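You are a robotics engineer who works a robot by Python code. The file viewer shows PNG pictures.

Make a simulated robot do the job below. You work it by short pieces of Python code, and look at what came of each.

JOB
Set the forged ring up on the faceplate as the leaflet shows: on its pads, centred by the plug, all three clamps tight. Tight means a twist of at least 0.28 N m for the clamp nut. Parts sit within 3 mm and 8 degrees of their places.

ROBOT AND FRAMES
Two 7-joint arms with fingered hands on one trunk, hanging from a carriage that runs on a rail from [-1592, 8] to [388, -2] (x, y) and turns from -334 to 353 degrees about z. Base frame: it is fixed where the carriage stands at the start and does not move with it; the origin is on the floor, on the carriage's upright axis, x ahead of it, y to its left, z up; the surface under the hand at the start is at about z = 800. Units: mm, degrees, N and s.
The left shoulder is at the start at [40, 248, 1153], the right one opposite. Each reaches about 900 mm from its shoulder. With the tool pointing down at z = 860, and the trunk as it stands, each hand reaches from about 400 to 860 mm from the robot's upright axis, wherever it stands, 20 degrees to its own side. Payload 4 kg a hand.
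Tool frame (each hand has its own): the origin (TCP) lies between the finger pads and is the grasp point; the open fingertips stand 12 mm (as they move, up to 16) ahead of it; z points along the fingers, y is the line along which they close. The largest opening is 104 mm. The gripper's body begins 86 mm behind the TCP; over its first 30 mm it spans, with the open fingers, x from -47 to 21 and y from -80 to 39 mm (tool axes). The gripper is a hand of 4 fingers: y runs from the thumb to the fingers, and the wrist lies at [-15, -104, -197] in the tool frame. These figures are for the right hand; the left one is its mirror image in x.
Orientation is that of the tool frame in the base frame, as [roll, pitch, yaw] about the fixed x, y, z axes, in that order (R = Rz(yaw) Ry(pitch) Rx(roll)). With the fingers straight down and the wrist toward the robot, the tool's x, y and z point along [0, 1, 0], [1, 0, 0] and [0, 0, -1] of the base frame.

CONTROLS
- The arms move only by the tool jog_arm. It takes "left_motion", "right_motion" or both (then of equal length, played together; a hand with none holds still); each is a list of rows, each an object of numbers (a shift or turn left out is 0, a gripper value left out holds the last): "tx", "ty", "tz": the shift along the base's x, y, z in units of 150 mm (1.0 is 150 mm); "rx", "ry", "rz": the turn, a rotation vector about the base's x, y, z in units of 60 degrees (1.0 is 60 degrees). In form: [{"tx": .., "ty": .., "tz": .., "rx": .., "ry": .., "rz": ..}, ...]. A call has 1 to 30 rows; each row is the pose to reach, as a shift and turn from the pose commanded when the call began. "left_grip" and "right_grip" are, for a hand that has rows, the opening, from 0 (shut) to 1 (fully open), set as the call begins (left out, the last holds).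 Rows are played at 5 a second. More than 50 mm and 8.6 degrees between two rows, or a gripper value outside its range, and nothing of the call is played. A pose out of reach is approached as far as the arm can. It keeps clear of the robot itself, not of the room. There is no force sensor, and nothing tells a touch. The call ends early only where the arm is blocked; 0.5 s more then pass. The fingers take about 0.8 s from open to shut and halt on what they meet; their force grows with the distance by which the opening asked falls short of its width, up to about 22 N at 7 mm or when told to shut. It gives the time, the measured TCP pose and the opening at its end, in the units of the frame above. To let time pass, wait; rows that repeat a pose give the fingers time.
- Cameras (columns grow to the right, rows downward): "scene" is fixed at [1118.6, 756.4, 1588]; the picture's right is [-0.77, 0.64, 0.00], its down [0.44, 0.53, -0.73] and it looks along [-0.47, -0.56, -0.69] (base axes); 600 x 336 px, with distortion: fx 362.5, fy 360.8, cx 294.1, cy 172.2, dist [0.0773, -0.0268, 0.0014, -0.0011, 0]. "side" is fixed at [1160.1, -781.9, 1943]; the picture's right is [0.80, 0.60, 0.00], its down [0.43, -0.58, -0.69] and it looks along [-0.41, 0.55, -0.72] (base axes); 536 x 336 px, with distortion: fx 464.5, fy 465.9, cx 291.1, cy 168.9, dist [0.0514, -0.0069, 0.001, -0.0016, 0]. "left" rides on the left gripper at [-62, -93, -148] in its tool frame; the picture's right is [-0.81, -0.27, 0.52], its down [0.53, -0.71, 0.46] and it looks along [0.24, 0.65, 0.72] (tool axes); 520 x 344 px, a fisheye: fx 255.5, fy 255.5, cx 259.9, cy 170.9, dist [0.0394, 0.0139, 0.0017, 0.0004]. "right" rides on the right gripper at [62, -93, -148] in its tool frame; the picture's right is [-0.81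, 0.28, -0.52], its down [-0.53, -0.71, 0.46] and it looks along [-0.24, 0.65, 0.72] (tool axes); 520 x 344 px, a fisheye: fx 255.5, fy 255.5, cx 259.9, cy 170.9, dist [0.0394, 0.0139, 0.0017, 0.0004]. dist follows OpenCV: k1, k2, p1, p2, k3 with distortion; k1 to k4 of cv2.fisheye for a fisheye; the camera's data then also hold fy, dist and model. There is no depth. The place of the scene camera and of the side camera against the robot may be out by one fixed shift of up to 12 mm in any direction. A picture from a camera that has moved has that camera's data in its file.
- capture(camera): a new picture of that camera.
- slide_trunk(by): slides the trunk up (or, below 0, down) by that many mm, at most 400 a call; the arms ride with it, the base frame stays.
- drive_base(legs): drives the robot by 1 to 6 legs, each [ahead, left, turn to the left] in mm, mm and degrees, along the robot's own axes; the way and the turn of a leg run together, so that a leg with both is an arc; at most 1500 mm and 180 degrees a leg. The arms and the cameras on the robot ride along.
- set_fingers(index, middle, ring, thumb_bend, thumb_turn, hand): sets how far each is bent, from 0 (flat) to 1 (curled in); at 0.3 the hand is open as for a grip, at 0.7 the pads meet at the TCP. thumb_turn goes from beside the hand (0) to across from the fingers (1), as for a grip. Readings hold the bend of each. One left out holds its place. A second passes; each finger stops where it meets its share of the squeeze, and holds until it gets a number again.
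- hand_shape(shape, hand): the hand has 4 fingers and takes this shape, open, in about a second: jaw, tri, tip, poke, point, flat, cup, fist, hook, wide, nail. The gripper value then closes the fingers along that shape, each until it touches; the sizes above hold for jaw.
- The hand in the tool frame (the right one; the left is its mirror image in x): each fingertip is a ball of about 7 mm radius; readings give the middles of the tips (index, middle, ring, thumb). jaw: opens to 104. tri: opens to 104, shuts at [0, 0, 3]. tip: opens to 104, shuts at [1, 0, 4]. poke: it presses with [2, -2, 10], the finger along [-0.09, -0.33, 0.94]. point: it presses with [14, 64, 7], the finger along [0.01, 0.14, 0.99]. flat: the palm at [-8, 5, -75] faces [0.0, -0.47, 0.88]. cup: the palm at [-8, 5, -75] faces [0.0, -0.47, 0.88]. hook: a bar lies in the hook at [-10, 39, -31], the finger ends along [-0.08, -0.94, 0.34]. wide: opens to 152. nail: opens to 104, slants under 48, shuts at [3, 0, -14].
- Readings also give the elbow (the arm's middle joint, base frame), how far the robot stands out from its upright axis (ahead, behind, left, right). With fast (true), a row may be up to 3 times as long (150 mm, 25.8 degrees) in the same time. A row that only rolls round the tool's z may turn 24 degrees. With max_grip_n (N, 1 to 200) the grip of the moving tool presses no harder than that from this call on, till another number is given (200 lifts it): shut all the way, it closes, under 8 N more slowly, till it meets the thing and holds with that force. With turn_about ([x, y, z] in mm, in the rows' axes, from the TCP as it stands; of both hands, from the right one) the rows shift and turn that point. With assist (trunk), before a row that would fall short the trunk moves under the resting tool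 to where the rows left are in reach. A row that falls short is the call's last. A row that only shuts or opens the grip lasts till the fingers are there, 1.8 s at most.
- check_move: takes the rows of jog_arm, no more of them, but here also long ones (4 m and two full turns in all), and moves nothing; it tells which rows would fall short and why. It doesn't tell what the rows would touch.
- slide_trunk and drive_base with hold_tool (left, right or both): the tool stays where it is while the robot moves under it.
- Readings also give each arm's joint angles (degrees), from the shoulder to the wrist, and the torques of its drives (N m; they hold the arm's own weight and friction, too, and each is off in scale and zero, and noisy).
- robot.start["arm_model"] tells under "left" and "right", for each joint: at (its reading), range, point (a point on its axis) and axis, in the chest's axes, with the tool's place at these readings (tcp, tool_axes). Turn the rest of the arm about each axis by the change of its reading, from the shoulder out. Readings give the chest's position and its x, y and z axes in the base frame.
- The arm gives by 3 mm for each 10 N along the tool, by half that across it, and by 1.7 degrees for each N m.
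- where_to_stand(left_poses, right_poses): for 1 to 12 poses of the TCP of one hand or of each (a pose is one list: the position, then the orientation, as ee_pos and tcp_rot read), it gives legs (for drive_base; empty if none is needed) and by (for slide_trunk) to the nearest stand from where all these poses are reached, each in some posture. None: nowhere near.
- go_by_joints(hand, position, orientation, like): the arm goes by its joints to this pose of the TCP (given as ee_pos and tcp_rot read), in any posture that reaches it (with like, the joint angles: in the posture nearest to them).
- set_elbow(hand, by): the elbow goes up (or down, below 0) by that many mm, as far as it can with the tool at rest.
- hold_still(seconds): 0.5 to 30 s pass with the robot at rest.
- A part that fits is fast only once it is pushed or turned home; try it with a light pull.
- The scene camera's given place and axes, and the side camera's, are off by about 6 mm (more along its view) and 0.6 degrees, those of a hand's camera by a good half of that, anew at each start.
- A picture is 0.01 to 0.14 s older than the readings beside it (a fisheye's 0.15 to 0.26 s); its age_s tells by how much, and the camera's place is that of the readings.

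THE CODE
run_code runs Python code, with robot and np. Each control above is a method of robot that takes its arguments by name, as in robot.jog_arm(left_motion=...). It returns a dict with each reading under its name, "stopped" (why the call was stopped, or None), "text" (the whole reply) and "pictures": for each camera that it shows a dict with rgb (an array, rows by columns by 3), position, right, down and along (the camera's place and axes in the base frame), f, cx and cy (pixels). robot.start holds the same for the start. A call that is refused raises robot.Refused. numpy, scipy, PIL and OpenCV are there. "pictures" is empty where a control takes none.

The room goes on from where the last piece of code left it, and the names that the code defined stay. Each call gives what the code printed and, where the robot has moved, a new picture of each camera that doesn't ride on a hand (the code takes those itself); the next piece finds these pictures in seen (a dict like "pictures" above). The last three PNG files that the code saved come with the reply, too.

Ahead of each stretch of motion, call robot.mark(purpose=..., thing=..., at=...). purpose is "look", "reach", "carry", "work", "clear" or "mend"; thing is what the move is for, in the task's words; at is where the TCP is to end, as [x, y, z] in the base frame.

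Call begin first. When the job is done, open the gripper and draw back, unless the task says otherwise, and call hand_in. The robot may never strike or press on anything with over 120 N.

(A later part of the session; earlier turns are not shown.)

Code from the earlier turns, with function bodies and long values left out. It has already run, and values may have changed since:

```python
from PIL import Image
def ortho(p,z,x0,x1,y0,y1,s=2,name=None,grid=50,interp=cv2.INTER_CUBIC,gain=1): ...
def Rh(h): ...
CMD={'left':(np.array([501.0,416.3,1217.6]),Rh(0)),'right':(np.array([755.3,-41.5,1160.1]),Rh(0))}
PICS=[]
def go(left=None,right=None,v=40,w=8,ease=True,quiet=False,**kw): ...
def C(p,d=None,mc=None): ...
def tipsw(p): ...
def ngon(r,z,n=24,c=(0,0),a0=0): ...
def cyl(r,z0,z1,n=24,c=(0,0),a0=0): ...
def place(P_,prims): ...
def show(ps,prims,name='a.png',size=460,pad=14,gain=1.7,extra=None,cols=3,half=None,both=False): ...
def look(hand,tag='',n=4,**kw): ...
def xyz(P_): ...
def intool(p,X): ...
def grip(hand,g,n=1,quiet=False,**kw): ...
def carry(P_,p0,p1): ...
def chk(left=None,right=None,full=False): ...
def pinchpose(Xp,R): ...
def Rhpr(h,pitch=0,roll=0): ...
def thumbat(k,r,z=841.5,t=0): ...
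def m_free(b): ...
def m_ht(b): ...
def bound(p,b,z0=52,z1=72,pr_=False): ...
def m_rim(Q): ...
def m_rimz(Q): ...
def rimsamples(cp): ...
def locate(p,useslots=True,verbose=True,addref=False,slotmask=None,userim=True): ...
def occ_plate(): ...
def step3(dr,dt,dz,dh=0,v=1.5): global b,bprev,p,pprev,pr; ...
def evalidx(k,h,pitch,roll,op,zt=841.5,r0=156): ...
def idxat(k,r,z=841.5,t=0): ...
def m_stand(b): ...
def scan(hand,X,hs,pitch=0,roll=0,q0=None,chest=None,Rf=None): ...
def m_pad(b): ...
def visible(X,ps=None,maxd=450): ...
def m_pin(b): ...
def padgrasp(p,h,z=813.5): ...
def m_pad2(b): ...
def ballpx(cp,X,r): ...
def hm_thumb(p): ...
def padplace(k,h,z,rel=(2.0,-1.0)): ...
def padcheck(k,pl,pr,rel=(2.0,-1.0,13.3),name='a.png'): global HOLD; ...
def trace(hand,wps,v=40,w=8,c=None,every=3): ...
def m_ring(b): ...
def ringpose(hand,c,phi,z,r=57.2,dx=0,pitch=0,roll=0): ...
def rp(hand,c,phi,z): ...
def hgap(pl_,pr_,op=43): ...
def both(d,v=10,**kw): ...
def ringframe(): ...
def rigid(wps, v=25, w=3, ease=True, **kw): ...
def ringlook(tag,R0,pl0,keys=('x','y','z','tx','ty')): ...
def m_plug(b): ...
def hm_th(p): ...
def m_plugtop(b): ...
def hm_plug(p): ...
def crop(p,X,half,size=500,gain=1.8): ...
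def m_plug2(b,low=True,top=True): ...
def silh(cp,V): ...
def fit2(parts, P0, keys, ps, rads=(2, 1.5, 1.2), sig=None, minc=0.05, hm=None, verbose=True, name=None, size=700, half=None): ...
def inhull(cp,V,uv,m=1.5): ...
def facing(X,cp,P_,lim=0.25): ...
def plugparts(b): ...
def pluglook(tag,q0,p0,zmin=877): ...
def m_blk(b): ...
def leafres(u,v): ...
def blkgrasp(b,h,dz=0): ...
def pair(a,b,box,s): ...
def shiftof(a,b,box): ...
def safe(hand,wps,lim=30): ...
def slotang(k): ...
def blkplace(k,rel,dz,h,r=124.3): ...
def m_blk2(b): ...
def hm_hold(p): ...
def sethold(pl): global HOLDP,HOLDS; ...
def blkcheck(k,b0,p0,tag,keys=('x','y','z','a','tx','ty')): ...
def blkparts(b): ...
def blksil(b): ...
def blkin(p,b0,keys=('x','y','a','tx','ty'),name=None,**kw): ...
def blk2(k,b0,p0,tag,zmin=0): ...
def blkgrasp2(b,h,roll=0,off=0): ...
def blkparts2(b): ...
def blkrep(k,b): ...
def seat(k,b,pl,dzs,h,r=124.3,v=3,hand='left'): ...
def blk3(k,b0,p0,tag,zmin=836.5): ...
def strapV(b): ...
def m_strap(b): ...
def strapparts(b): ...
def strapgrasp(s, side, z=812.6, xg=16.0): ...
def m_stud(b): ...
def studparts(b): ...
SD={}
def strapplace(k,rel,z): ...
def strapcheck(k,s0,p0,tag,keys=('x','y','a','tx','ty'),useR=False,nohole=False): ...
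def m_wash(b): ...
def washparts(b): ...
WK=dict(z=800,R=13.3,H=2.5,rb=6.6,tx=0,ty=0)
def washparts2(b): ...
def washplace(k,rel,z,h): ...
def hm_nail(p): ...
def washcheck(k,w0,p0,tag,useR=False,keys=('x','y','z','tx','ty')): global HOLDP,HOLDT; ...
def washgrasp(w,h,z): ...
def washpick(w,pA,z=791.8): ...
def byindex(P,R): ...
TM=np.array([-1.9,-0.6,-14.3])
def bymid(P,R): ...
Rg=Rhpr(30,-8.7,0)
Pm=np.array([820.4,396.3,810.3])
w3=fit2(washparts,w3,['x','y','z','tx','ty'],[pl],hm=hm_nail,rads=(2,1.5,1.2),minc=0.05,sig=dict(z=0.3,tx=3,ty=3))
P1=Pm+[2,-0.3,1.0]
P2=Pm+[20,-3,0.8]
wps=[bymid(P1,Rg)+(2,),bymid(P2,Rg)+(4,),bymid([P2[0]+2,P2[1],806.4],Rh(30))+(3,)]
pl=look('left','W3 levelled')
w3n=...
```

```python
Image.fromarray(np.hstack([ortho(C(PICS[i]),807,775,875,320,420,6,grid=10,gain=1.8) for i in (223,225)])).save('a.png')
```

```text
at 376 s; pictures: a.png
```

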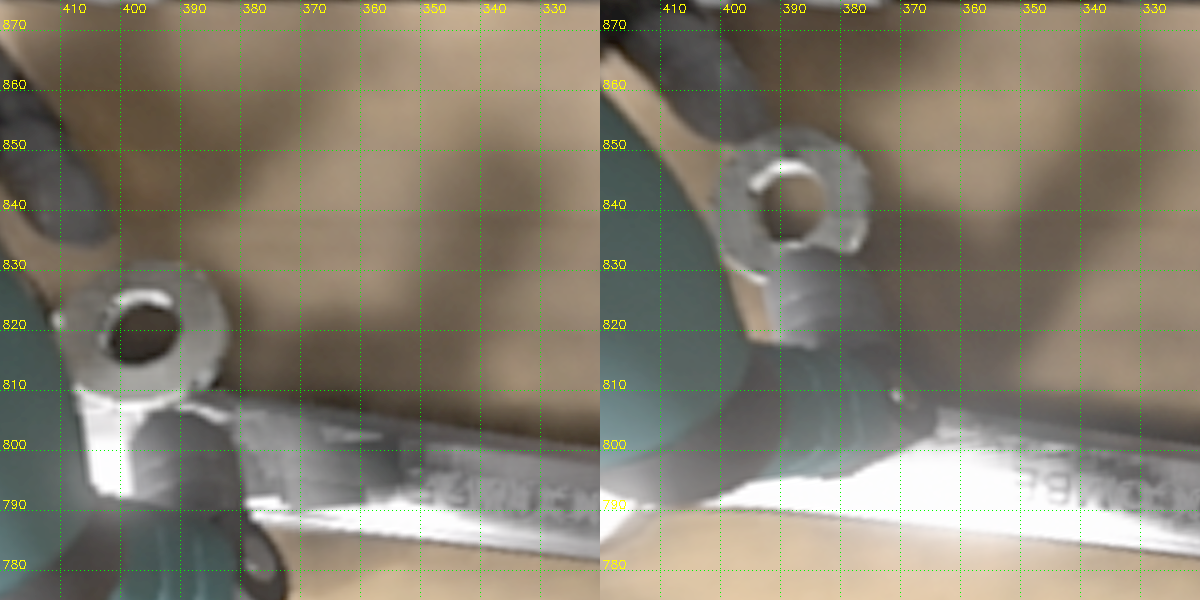

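```python
X,R=CMD['left']; c=X+R@np.array([-2.5,-3.8,0]); R2=Rh(50); X2=c-R2@np.array([-2.5,-3.8,0])+[-1,0,0]
print(chk(left=[(X2,R2)]))
robot.mark(purpose='mend',thing='third washer: level it in the pinch',at=[float(v) for v in X2])
go(left=[(X2,R2)],w=6)
pl=look('left','W3 swivelled'); print(tipsw(pl))
w3n=fit2(washparts,dict(WK,x=float(tipsw(pl)[[0,3],0].mean()),y=float(tipsw(pl)[[0,3],1].mean())),['x','y','z','tx','ty'],[pl],hm=hm_nail,rads=(3,2,1.5,1.2),minc=0.05,sig=dict(z=0.3,tx=3,ty=3),name='b.png'); print(intool(pl,xyz(w3n)))
show([pl],m_wash(w3n),'a.png',both=True,cols=2,size=600,pad=45)
```

```text
every row is in reach
t 377.4 left [840.  394.6 794.4] h 49.6 open 20.5 err [ 0.54 -1.1   2.3 ] [-0.09  0.21 -0.4 ] 
     q [58.3, 23.7, -65.7, 35.3, 27.2, -57.6, 75.4] elb [429.4, 351.8, 1106.7] chest [121.7, -0.0, 1260.7] 
     tips [[-3.2, 14.8, -13.0], [7.9, -2.7, -56.5], [24.7, -4.9, -64.6], [-3.2, -22.0, -15.4]] turn [50.0, -10.0]
pic 226 tex 7 edges 0 rms 0.55 tool [840.55 396.35 794.03] -cmd [1.09 0.65 1.93] sd [0.16 0.23 0.24] rot [-0.05  0.2  -0.31]
[[852.61 405.58 806.98]
 [832.97 399.45 850.56]
 [818.76 408.65 858.7 ]
 [828.81 377.52 809.49]]
x=841.05(0.14) y=392.60(0.36) z=799.88(0.45) tx=-2.99(1.45) ty=-0.35(1.86) n 49 rms 0.89
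[-2.8  -2.56 -5.85]
at 377 s; pictures: scene, side, b.png, a.png
```

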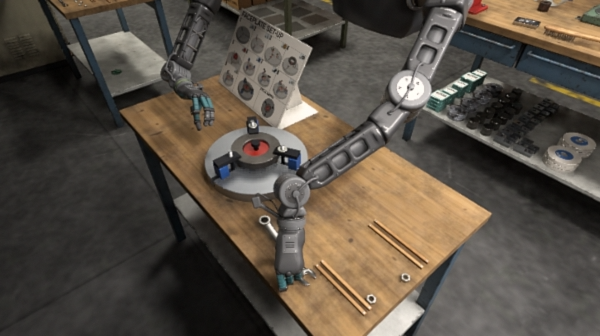

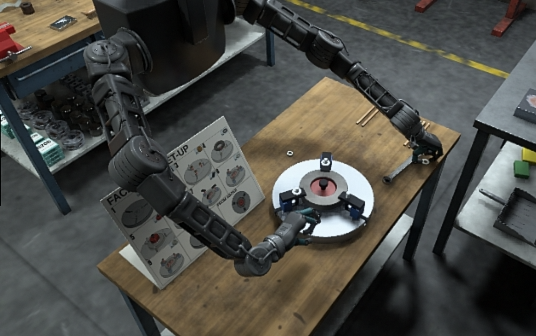

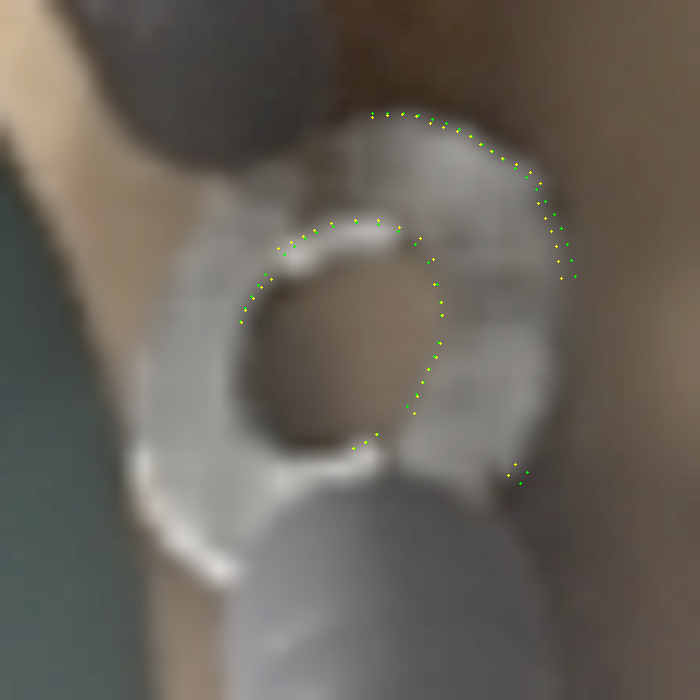

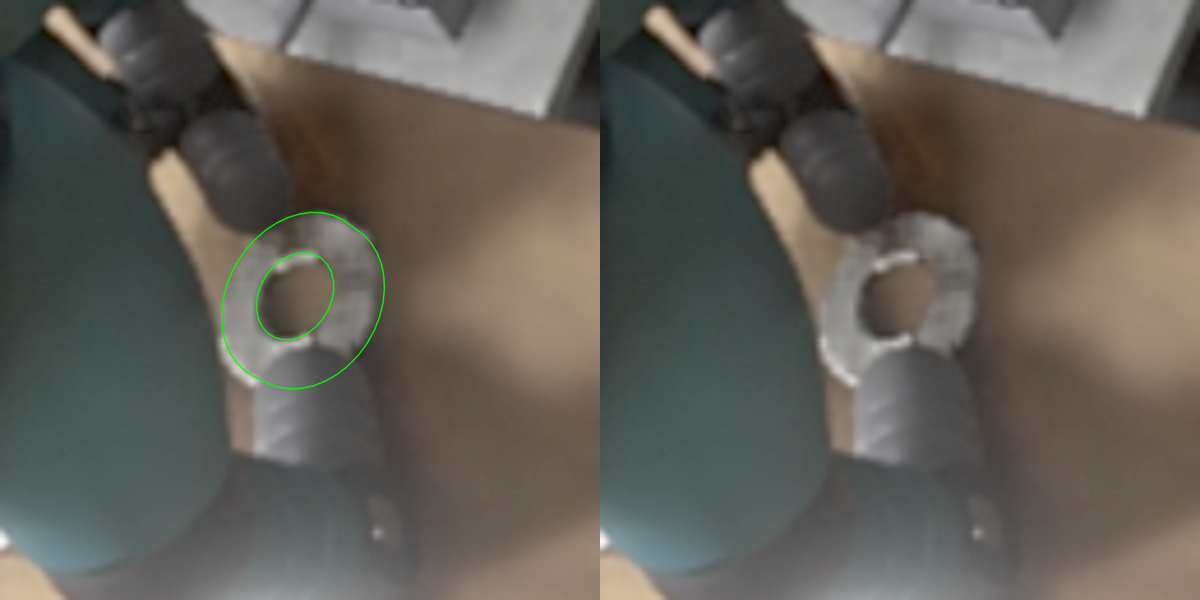

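```python
robot.mark(purpose='mend',thing='third washer: pinch it flat',at=[float(v) for v in CMD['left'][0]])
grip('left',0.32,max_grip_n=5)
pl=look('left','W3 eased'); print(tipsw(pl))
w3n=fit2(washparts,dict(w3n,tx=0,ty=0,z=800),['x','y'],[pl],hm=hm_nail,rads=(3,2,1.5,1.2),minc=0.05); print(intool(pl,xyz(w3n)))
show([pl],m_wash(w3n),'a.png',both=True,cols=2,size=600,pad=45)
```

```text
t 378.8 left [838.4 395.8 793.9] h 49.9 open 36.2 err [-1.06  0.1   1.8 ] [-0.17  0.27 -0.1 ] 
     q [58.3, 23.5, -65.7, 35.0, 27.3, -57.7, 75.3] elb [430.8, 347.8, 1108.5] chest [121.5, -0.2, 1260.7] 
     tips [[-1.8, 21.1, -15.5], [9.7, -4.5, -50.0], [25.4, -6.9, -58.4], [-2.2, -25.1, -16.5]] turn [50.0, -10.0]
pic 227 tex 6 edges 0 rms 0.45 tool [839.71 396.58 793.34] -cmd [0.25 0.88 1.24] sd [0.16 0.23 0.24] rot [-0.15  0.28 -0.11]
[[854.76 411.6  808.73]
 [829.64 399.52 843.38]
 [816.13 407.82 851.83]
 [825.3  376.01 809.96]]
x=840.27(0.08) y=391.43(0.08) n 76 rms 0.86
[-3.74 -3.61 -6.65]
at 379 s; pictures: scene, side, a.png
```

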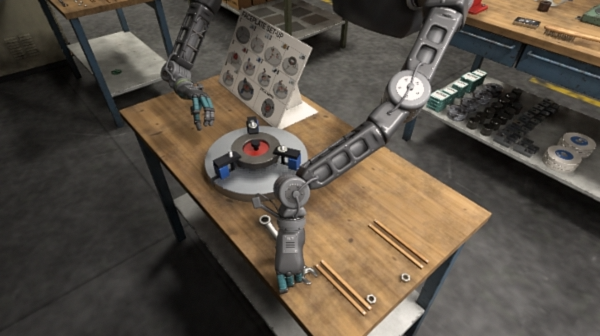

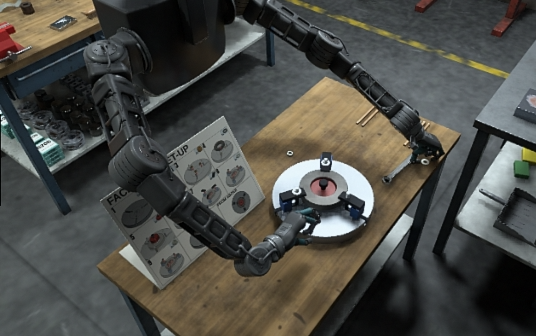

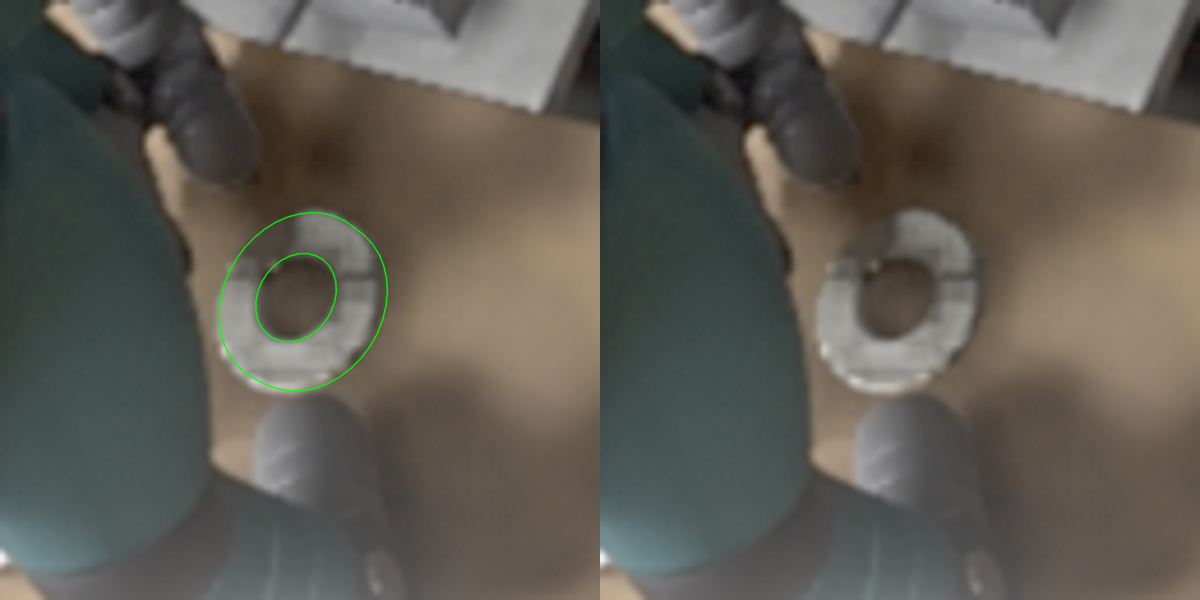

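```python
X,R=CMD['left']; X2=X+R[:,0]*-1.2+R[:,1]*-2.0; X2[2]=791.9
robot.mark(purpose='reach',thing='third washer',at=[float(v) for v in X2])
go(left=[(X2,R)],quiet=True,ease=False)
grip('left',0,max_grip_n=5)
plg=look('left','W3 gripped'); print(tipsw(plg))
wg=fit2(washparts,w3n,['x','y'],[plg],hm=hm_nail,rads=(3,2,1.5,1.2),minc=0.05); print(intool(plg,xyz(wg)))
robot.mark(purpose='carry',thing='third washer',at=[745.4,31.6,885.0])
go(left=[(X2+[0,0,22],R,8)])
pl=look('left','W3 lifted')
w3l=fit2(washparts,carry(wg,plg,pl),['x','y','z','tx','ty'],[pl],hm=hm_nail,rads=(2,1.5,1.2),minc=0.05,sig=dict(z=0.5,tx=3,ty=3)); print(intool(pl,xyz(w3l)))
show([pl],m_wash(w3l),'a.png',both=True,cols=2,size=600,pad=25)
```

```text
t 380.9 left [838.2 394.7 792.6] h 49.8 open 22.5 err [-0.89  1.31  0.7 ] [-0.15  0.13 -0.2 ] 
     q [58.0, 24.0, -65.7, 36.4, 27.0, -58.2, 76.0] elb [428.9, 354.3, 1109.7] chest [121.4, -0.1, 1260.8] 
     tips [[-2.8, 17.8, -14.7], [9.3, -3.6, -52.0], [25.1, -6.6, -60.1], [-2.3, -19.5, -15.7]] turn [50.0, -10.0]
pic 228 tex 6 edges 0 rms 0.43 tool [838.1 394.2 792.9] -cmd [-0.99  0.8   1.  ] sd [0.17 0.23 0.26] rot [-0.08  0.19 -0.23]
[[851.78 406.   807.54]
 [828.85 397.52 844.92]
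 [814.87 405.45 853.06]
 [827.32 377.84 808.66]]
x=840.21(0.09) y=390.91(0.11) n 64 rms 0.99
[-3.72 -1.16 -7.1 ]
t 382.4 left [838.5 392.9 814.2] h 49.9 open 21.4 err [-0.59 -0.49  0.3 ] [-0.09  0.21 -0.1 ] 
     q [58.4, 26.5, -65.0, 41.5, 27.2, -61.8, 75.9] elb [421.8, 369.1, 1112.2] chest [121.3, -0.2, 1260.7] 
     tips [[-2.8, 17.8, -14.7], [8.6, -3.0, -57.4], [25.2, -4.6, -63.9], [-2.3, -19.5, -15.7]] turn [60.0, -20.0]
pic 229 tex 12 edges 0 rms 0.53 tool [839.18 394.   814.48] -cmd [0.09 0.61 0.58] sd [0.1  0.18 0.2 ] rot [-0.06  0.24 -0.15]
x=841.29(0.18) y=390.40(0.56) z=821.41(0.71) tx=1.97(1.42) ty=1.57(1.85) n 66 rms 0.85
[-3.92 -1.41 -6.94]
at 382 s; pictures: scene, side, a.png
```

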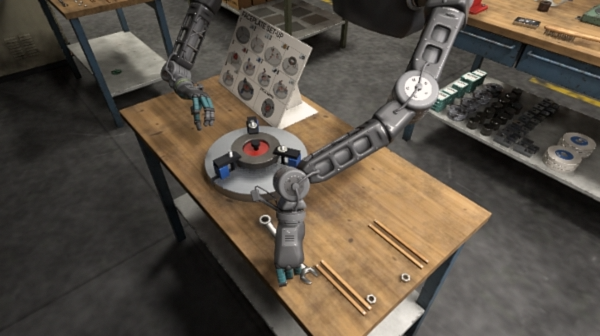

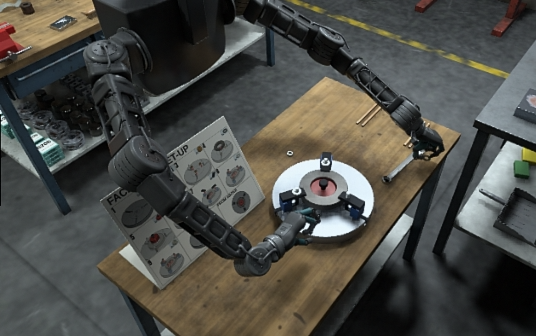

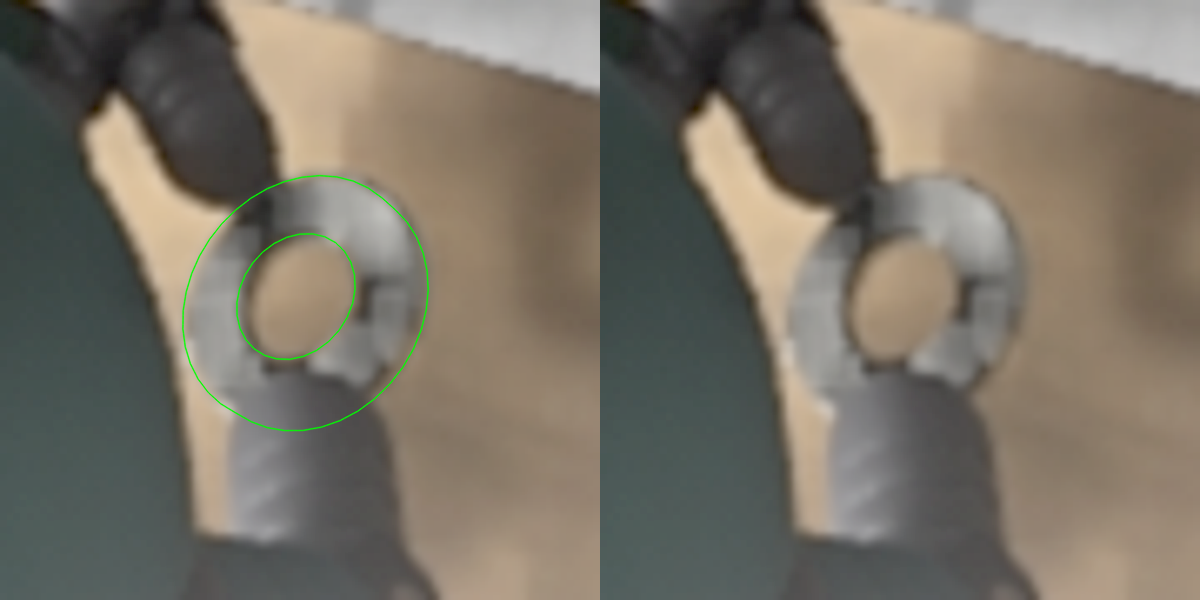

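```python
rel=intool(pl,xyz(w3l)); print(rel)
T=washplace(0,rel,913,-10)
wps=[(np.array([825,360,880.]),Rh(42),22),(np.array([770,150,925.]),Rh(5),32),(T[0]+[0,8,10],T[1],25),(T[0],T[1],8)]
print(safe('left',wps))
robot.mark(purpose='carry',thing='third washer',at=[float(v) for v in washplace(0,rel,891.6,-10)[0]])
go(left=wps,w=6)
w3o,plo,pro=washcheck(0,w3l,pl,'W3 over stud')
```

```text
[-3.92 -1.41 -6.94]
227.43573552157014
t 386.7 left [746.7  35.2 905.5] h -10.2 open 21.7 err [-0.77 -0.02 -0.56] [-0.23 -0.16 -0.2 ] 
     q [59.6, 23.2, -73.3, 84.5, 33.3, -66.2, 52.9] elb [432.1, 348.8, 1113.1] chest [119.5, 0.1, 1262.4] 
     tips [[-2.3, 18.0, -12.9], [8.8, -3.4, -53.6], [25.1, -5.2, -61.5], [-3.2, -19.5, -15.7]] turn [100.0, -100.0]
pic 230 tex 40 edges 59 rms 0.62 tool [747.17  34.54 905.76] -cmd [-0.3  -0.68 -0.3 ] sd [0.1  0.11 0.09] rot [-0.1  -0.12 -0.18]
pic 231 tex 21 edges 115 rms 0.97 tool [ 733.92 -137.91  898.94] -cmd [-1.08  0.09  0.94] sd [0.19 0.2  0.09] rot [0.   0.12 0.02]
x=745.36(0.53) y=29.96(0.20) z=912.93(0.68) tx=1.81(1.86) ty=-1.65(1.29) n 67 rms 0.84
washer-stud [-0.04 -1.64] z 912.9 in tool [-4.83 -0.95 -7.17]
at 387 s; pictures: scene, side, a.png
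```

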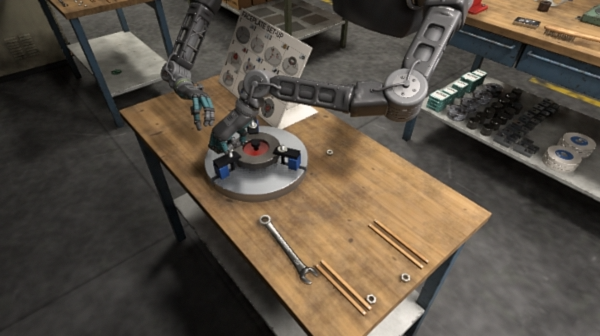

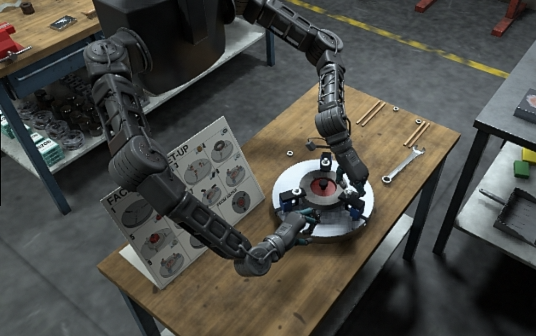

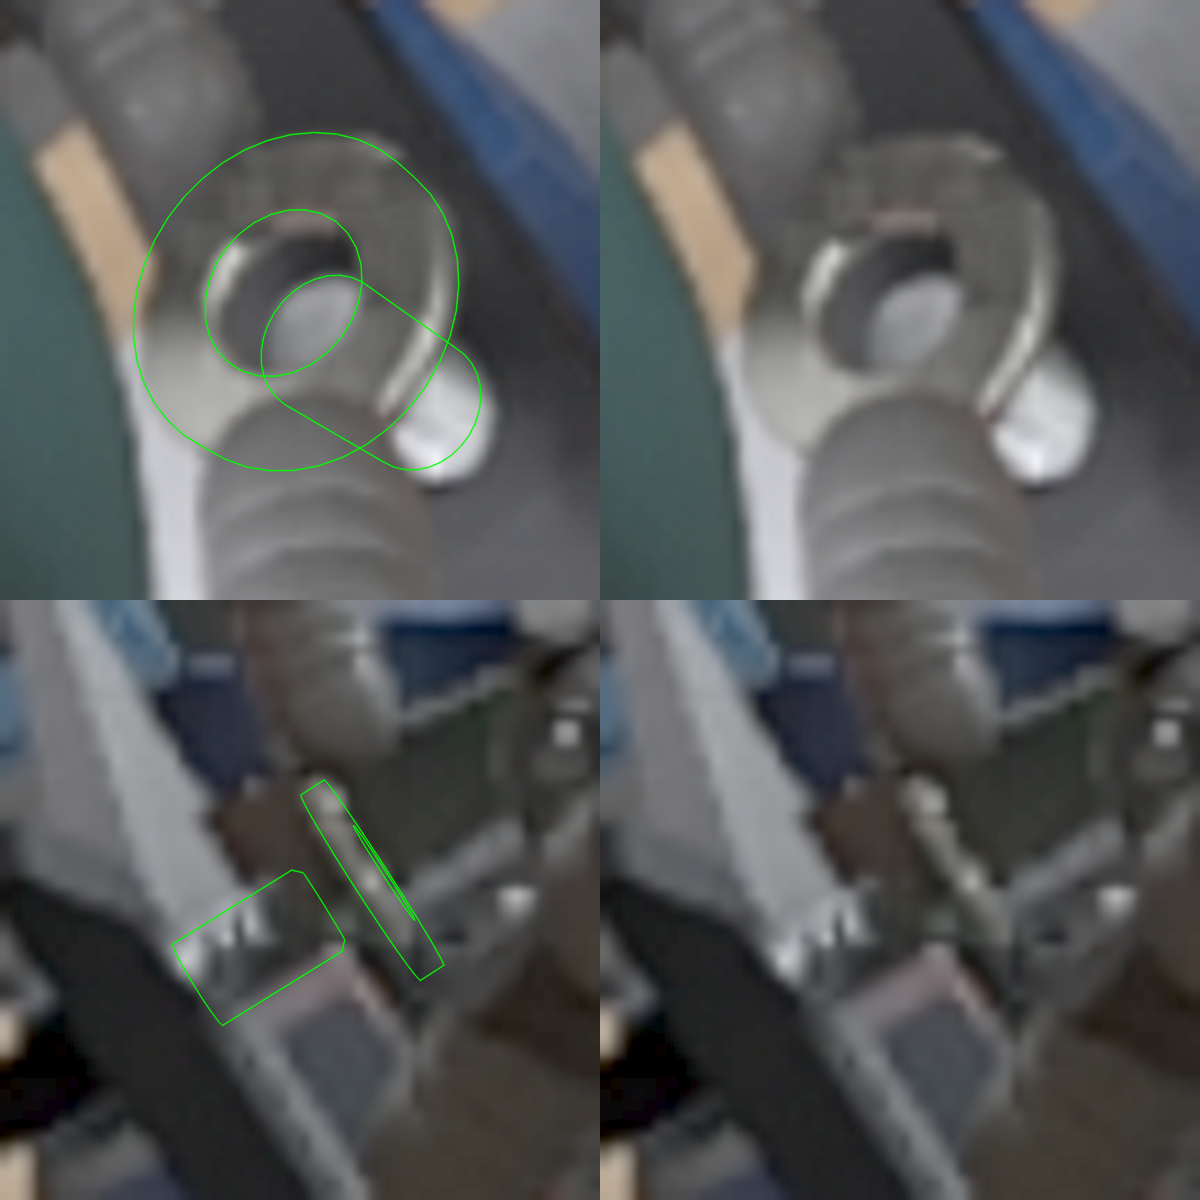

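```python
X,R=CMD['left']; X1=X+[0.2,1.4,0]
go(left=[(X1+[0,0,-2],R,2),(X1+[0,0,-10],R,3)])
w3p,plp,prp=washcheck(0,w3o,plo,'W3 on stud')
```

```text
t 388.4 left [746.4  37.1 896.7] h -10.2 open 22.4 err [-1.27  0.48  0.64] [-0.13 -0.18 -0.2 ] 
     q [58.9, 23.2, -73.5, 83.9, 32.8, -65.3, 52.9] elb [430.8, 344.9, 1111.5] chest [119.5, -0.0, 1262.4] 
     tips [[-3.2, 16.8, -14.5], [8.8, -3.4, -53.6], [25.2, -6.8, -60.5], [-3.7, -20.6, -14.8]] turn [100.0, -100.0]
pic 232 tex 41 edges 60 rms 0.62 tool [747.33  36.36 896.37] -cmd [-0.34 -0.26  0.32] sd [0.1  0.11 0.08] rot [-0.06 -0.15 -0.15]
pic 233 tex 25 edges 115 rms 0.94 tool [ 733.76 -137.57  898.93] -cmd [-1.24  0.43  0.93] sd [0.18 0.18 0.08] rot [0.01 0.12 0.02]
x=745.51(0.55) y=30.96(0.19) z=903.33(0.70) tx=-14.56(1.41) ty=3.80(1.09) n 74 rms 1.16
washer-stud [ 0.11 -0.64] z 903.3 in tool [-5.64 -0.82 -6.96]
at 388 s; pictures: scene, side, a.png
```

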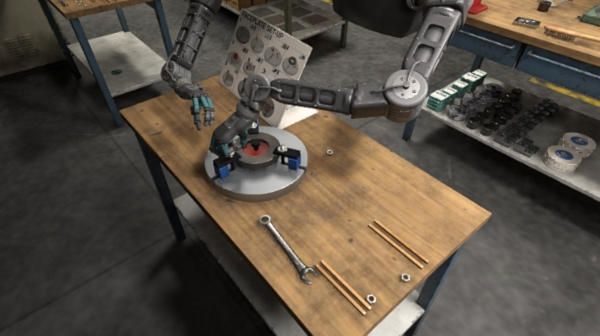

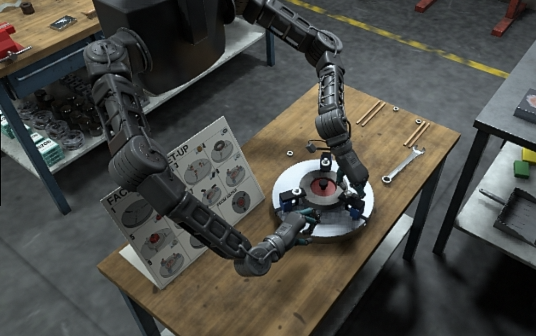

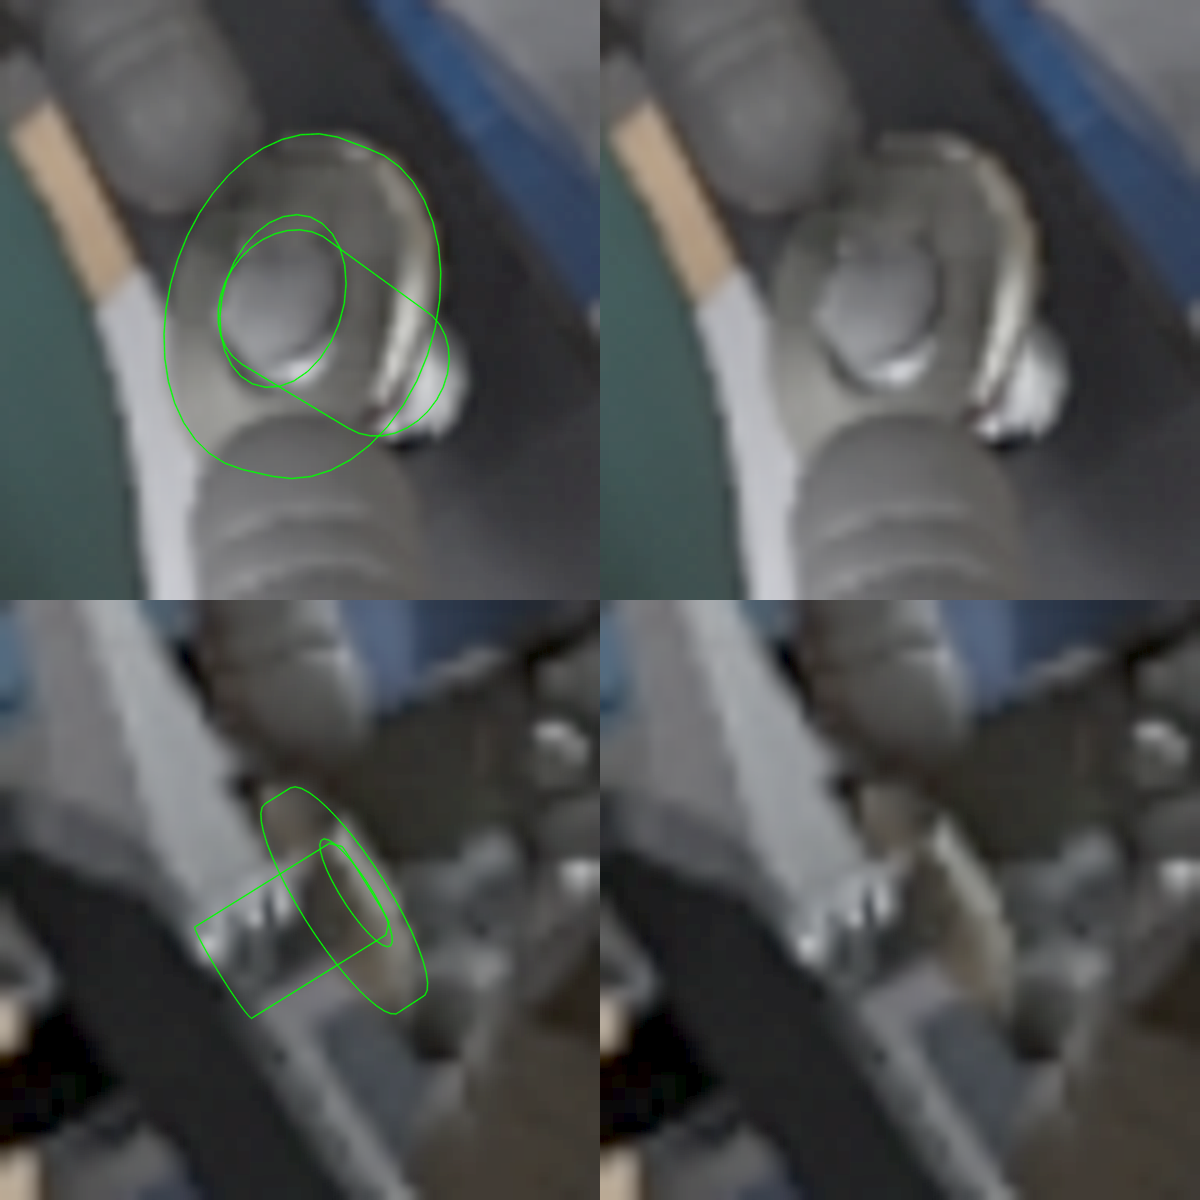

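```python
X,R=CMD['left']; X1=X+[0,-1.4,0]
go(left=[(X1+[0,0,-0.5],R,1.5),(X1+[0,0,-6],R,2)])
w3q,plq,prq=washcheck(0,w3p,plp,'W3 down')
```

```text
t 390.1 left [747.2  35.8 889.8] h -10.2 open 22.4 err [-0.47  0.58 -0.26] [-0.23 -0.16 -0.2 ] 
     q [58.4, 22.9, -73.7, 83.1, 32.2, -64.5, 52.9] elb [431.6, 346.8, 1106.3] chest [119.5, -0.0, 1262.4] 
     tips [[-3.2, 16.8, -14.5], [8.8, -3.4, -53.6], [25.2, -6.8, -60.5], [-3.7, -20.6, -14.8]] turn [100.0, -100.0]
pic 234 tex 40 edges 64 rms 0.71 tool [747.36  35.85 889.43] -cmd [-0.31  0.63 -0.62] sd [0.1  0.1  0.08] rot [-0.06 -0.16 -0.14]
pic 235 tex 25 edges 112 rms 0.92 tool [ 733.76 -137.76  898.86] -cmd [-1.24  0.24  0.86] sd [0.18 0.17 0.08] rot [0.04 0.12 0.02]
x=746.28(0.55) y=30.60(0.20) z=896.18(0.72) tx=-15.34(1.47) ty=7.71(0.94) n 55 rms 0.89
washer-stud [ 0.88 -1.  ] z 896.2 in tool [-5.36 -0.12 -6.74]
at 390 s; pictures: scene, side, a.png
```

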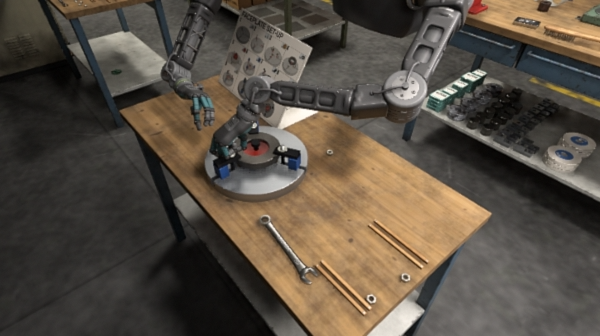

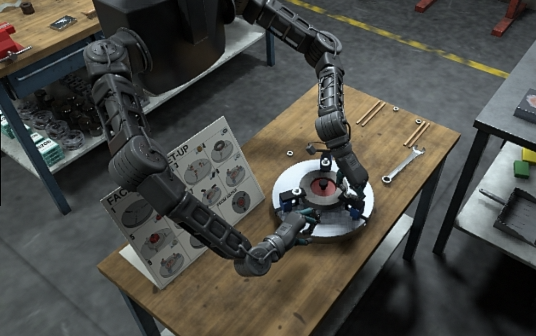

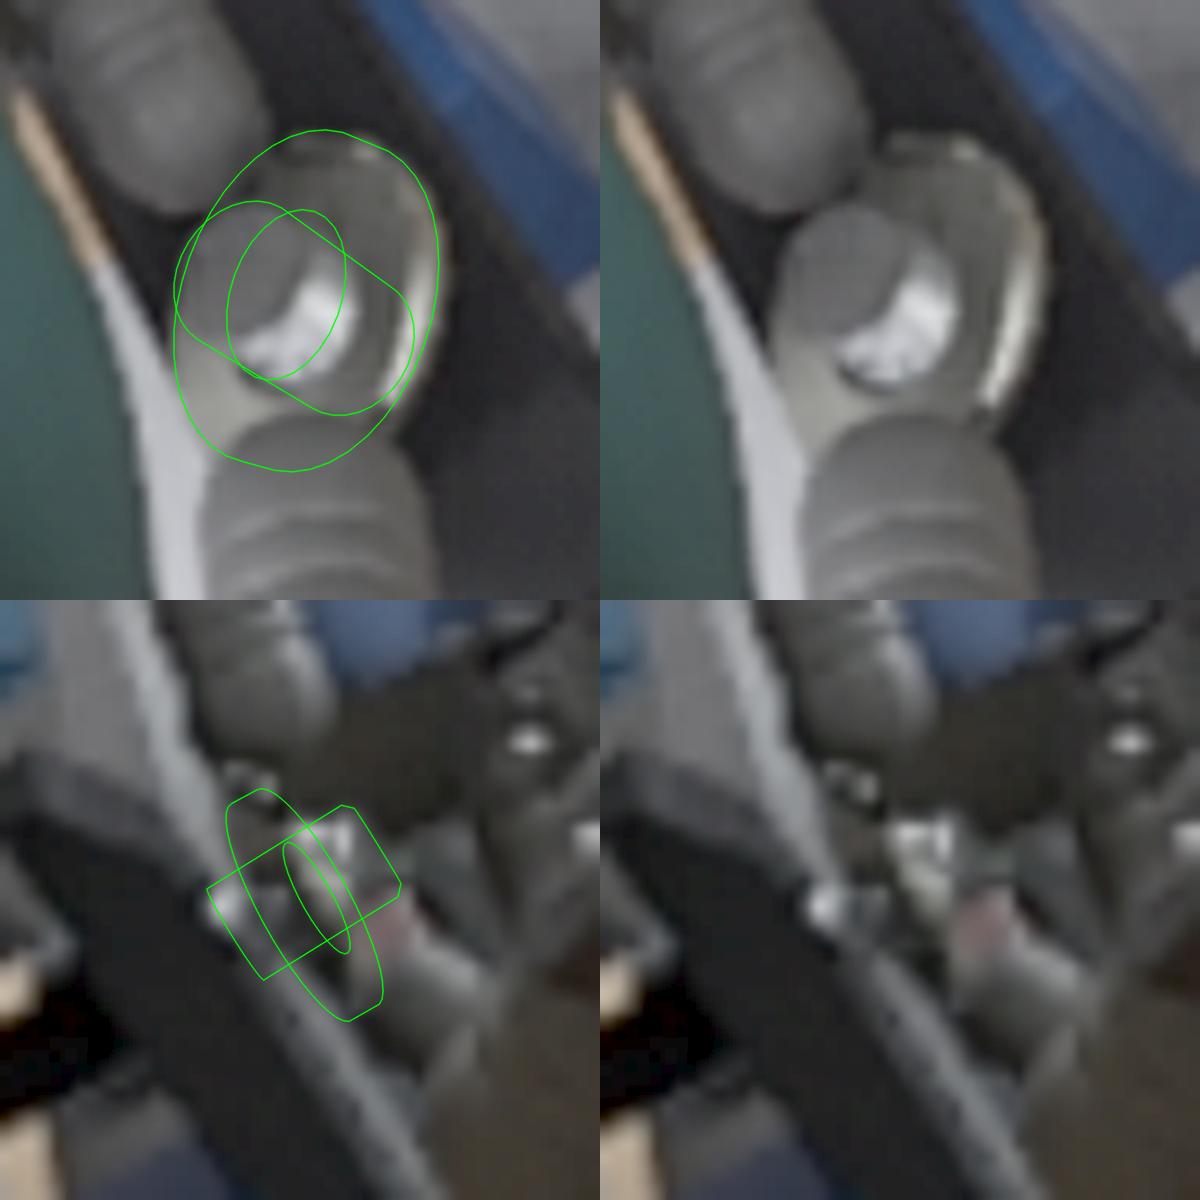

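```python
X,R=CMD['left']
go(left=[(X+[0,0,-3.5],R,2)],ease='soft',quiet=True)
robot.mark(purpose='clear',thing='third washer',at=[float(v) for v in X+[0,0,30]])
grip('left',0.335,max_grip_n=5)
pl=look('left','W3 released'); pr=look('right','W3 released')
wf=dict(WK,x=SD[0]['x'],y=SD[0]['y'],z=889.6)
show([pl,pr],m_wash(wf)+m_stud(dict(SD[0],z0=76)),'a.png',both=True,cols=2,size=600)
```

```text
t 392.1 left [747.3  35.2 886.4] h -10.2 open 34.7 err [-0.37 -0.02 -0.16] [-0.13 -0.18 -0.2 ] 
     q [58.1, 22.7, -73.8, 82.9, 31.9, -64.3, 53.1] elb [425.9, 346.4, 1103.6] chest [119.5, -0.0, 1262.4] 
     tips [[-1.8, 24.3, -13.1], [8.9, -3.6, -48.3], [25.3, -7.4, -55.9], [-1.7, -26.3, -14.9]] turn [100.0, -100.0]
pic 236 tex 39 edges 57 rms 0.68 tool [746.77  35.13 886.13] -cmd [-0.9  -0.09 -0.43] sd [0.09 0.11 0.08] rot [-0.07 -0.13 -0.15]
pic 237 tex 25 edges 115 rms 0.93 tool [ 733.8  -137.54  898.93] -cmd [-1.2   0.46  0.93] sd [0.18 0.17 0.08] rot [0.02 0.12 0.  ]
at 392 s; pictures: scene, side, a.png
```

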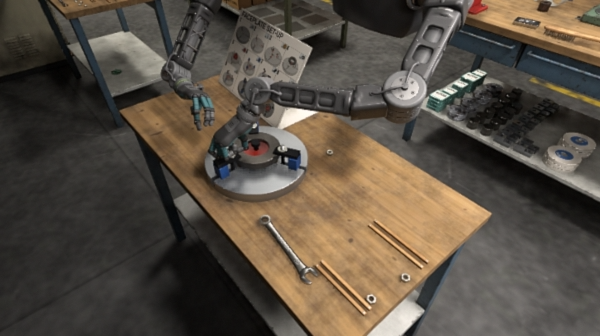

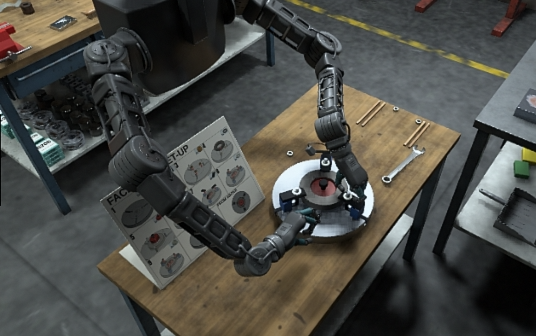

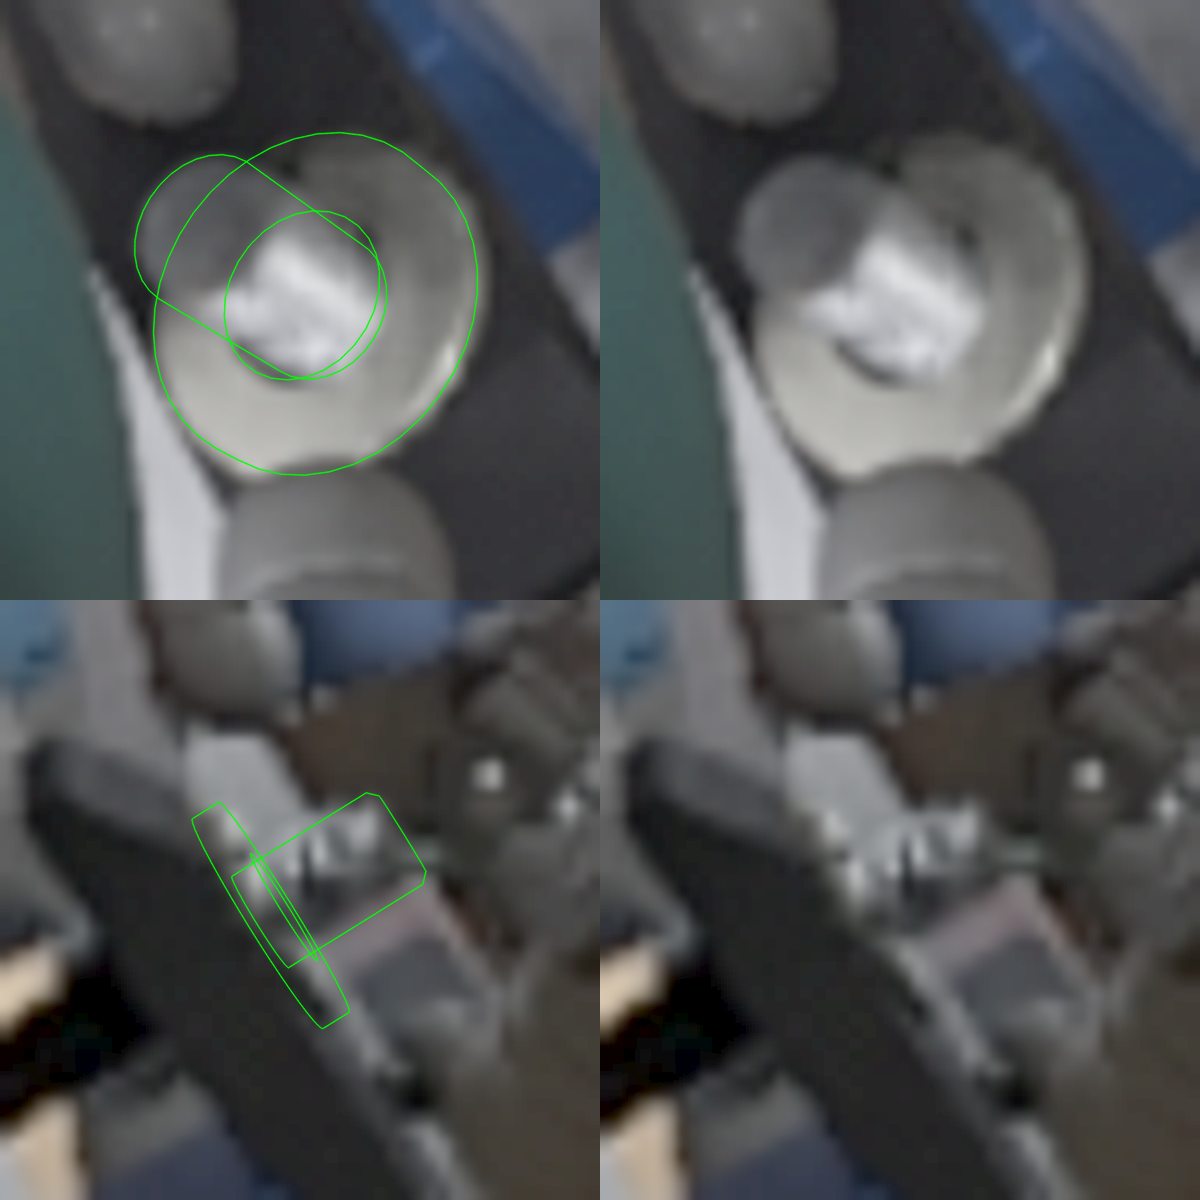

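```python
NP={1:[444.2,142.6,805],2:[623.8,582.2,805],3:[727.4,565.5,805]}
ims=[]
for k in NP:
    vs=sorted(visible(NP[k],maxd=500),key=lambda a:a[2]); print(k,vs[:14])
    row=[crop(PICS[i],NP[k],int(255*22/d),280) for i,c,d in vs[:10:2]]
    while len(row)<5: row.append(np.zeros((280,280,3),np.uint8))
    ims.append(np.hstack(row))
Image.fromarray(np.vstack(ims)).save('a.png')
print(SD)
```

```text
1 [(64, 'l', 194), (103, 'l', 212), (62, 'l', 219), (60, 'l', 220), (61, 'l', 221), (63, 'l', 221), (58, 'l', 232), (59, 'l', 232), (91, 'l', 246), (90, 'l', 247), (15, 'l', 248), (25, 'l', 248), (17, 'l', 249), (13, 'l', 250)]
2 [(170, 'l', 305), (169, 'l', 317), (164, 'l', 319), (165, 'l', 319), (162, 'l', 335)]
3 [(170, 'l', 297), (178, 'l', 307), (169, 'l', 308), (164, 'l', 353), (165, 'l', 353), (162, 'l', 366), (157, 'l', 495)]
{1: {'x': 613.6176738853814, 'y': 107.11976303701783, 'z': 813.9, 'r': 5.8, 'L': 94, 'c': 1.0, 'tx': 0, 'ty': 0, 'low': 0, 'z0': 80}, 2: {'x': 613.0291052721778, 'y': -44.038790805283774, 'z': 813.9, 'r': 5.8, 'L': 94, 'c': 1.0, 'tx': 0, 'ty': 0, 'low': 0, 'z0': 78}, 0: {'x': 745.4, 'y': 31.6, 'z': 813.9, 'r': 5.8, 'L': 94, 'c': 1.0, 'tx': 0, 'ty': 0, 'low': 0}}
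at 392 s; pictures: a.png
```

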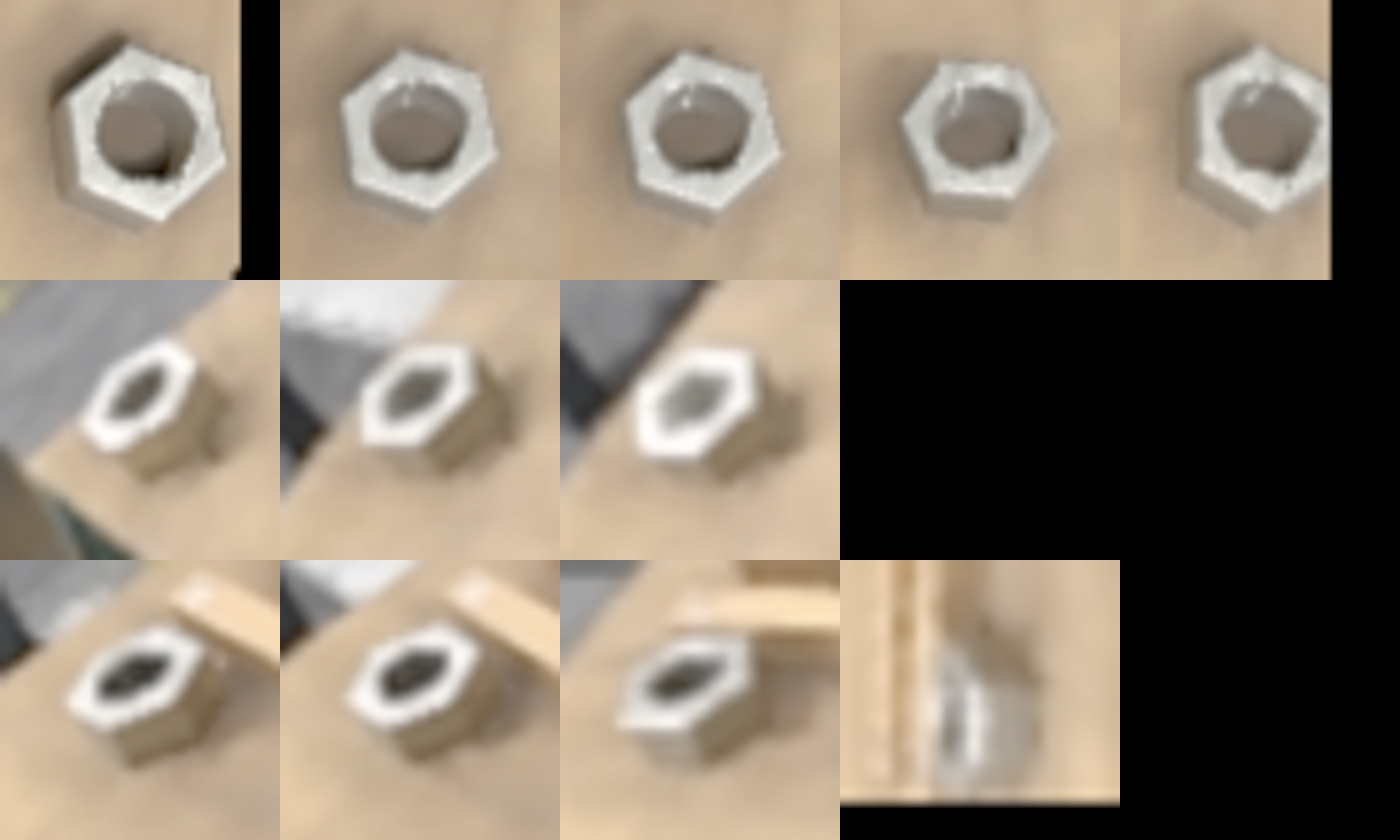

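```python
def m_nut(b):
    r=b['AF']/np.sqrt(3)   # a = heading of a flat's normal
    return place(b,[(cyl(r,0,b['H'],6,a0=30),'hull'),(ngon(r,b['H'],6,a0=30),'loop'),(ngon(b['rb'],b['H'],28),'loop')])
def nutparts(b):
    (V,_),(T_,_),(Hl,_)=m_nut(b); return [(V,'hull',None,None),(T_,'loop',None,None),(Hl,'loop',None,None)]
NK=dict(z=800,AF=22,H=10.5,rb=7,tx=0,ty=0)
Image.fromarray(np.hstack([ortho(C(PICS[i]),810.5,424,464,122,162,10,grid=10,gain=1.3) for i in (62,64,58)])).save('a.png')
Image.fromarray(np.hstack([ortho(C(PICS[170]),810.5,604,644,562,602,10,grid=10,gain=1.3),ortho(C(PICS[164]),810.5,604,644,562,602,10,grid=10,gain=1.3),ortho(C(PICS[170]),810.5,707,747,545,585,10,grid=10,gain=1.3)])).save('b.png')
```

```text
at 392 s; pictures: a.png, b.png
```

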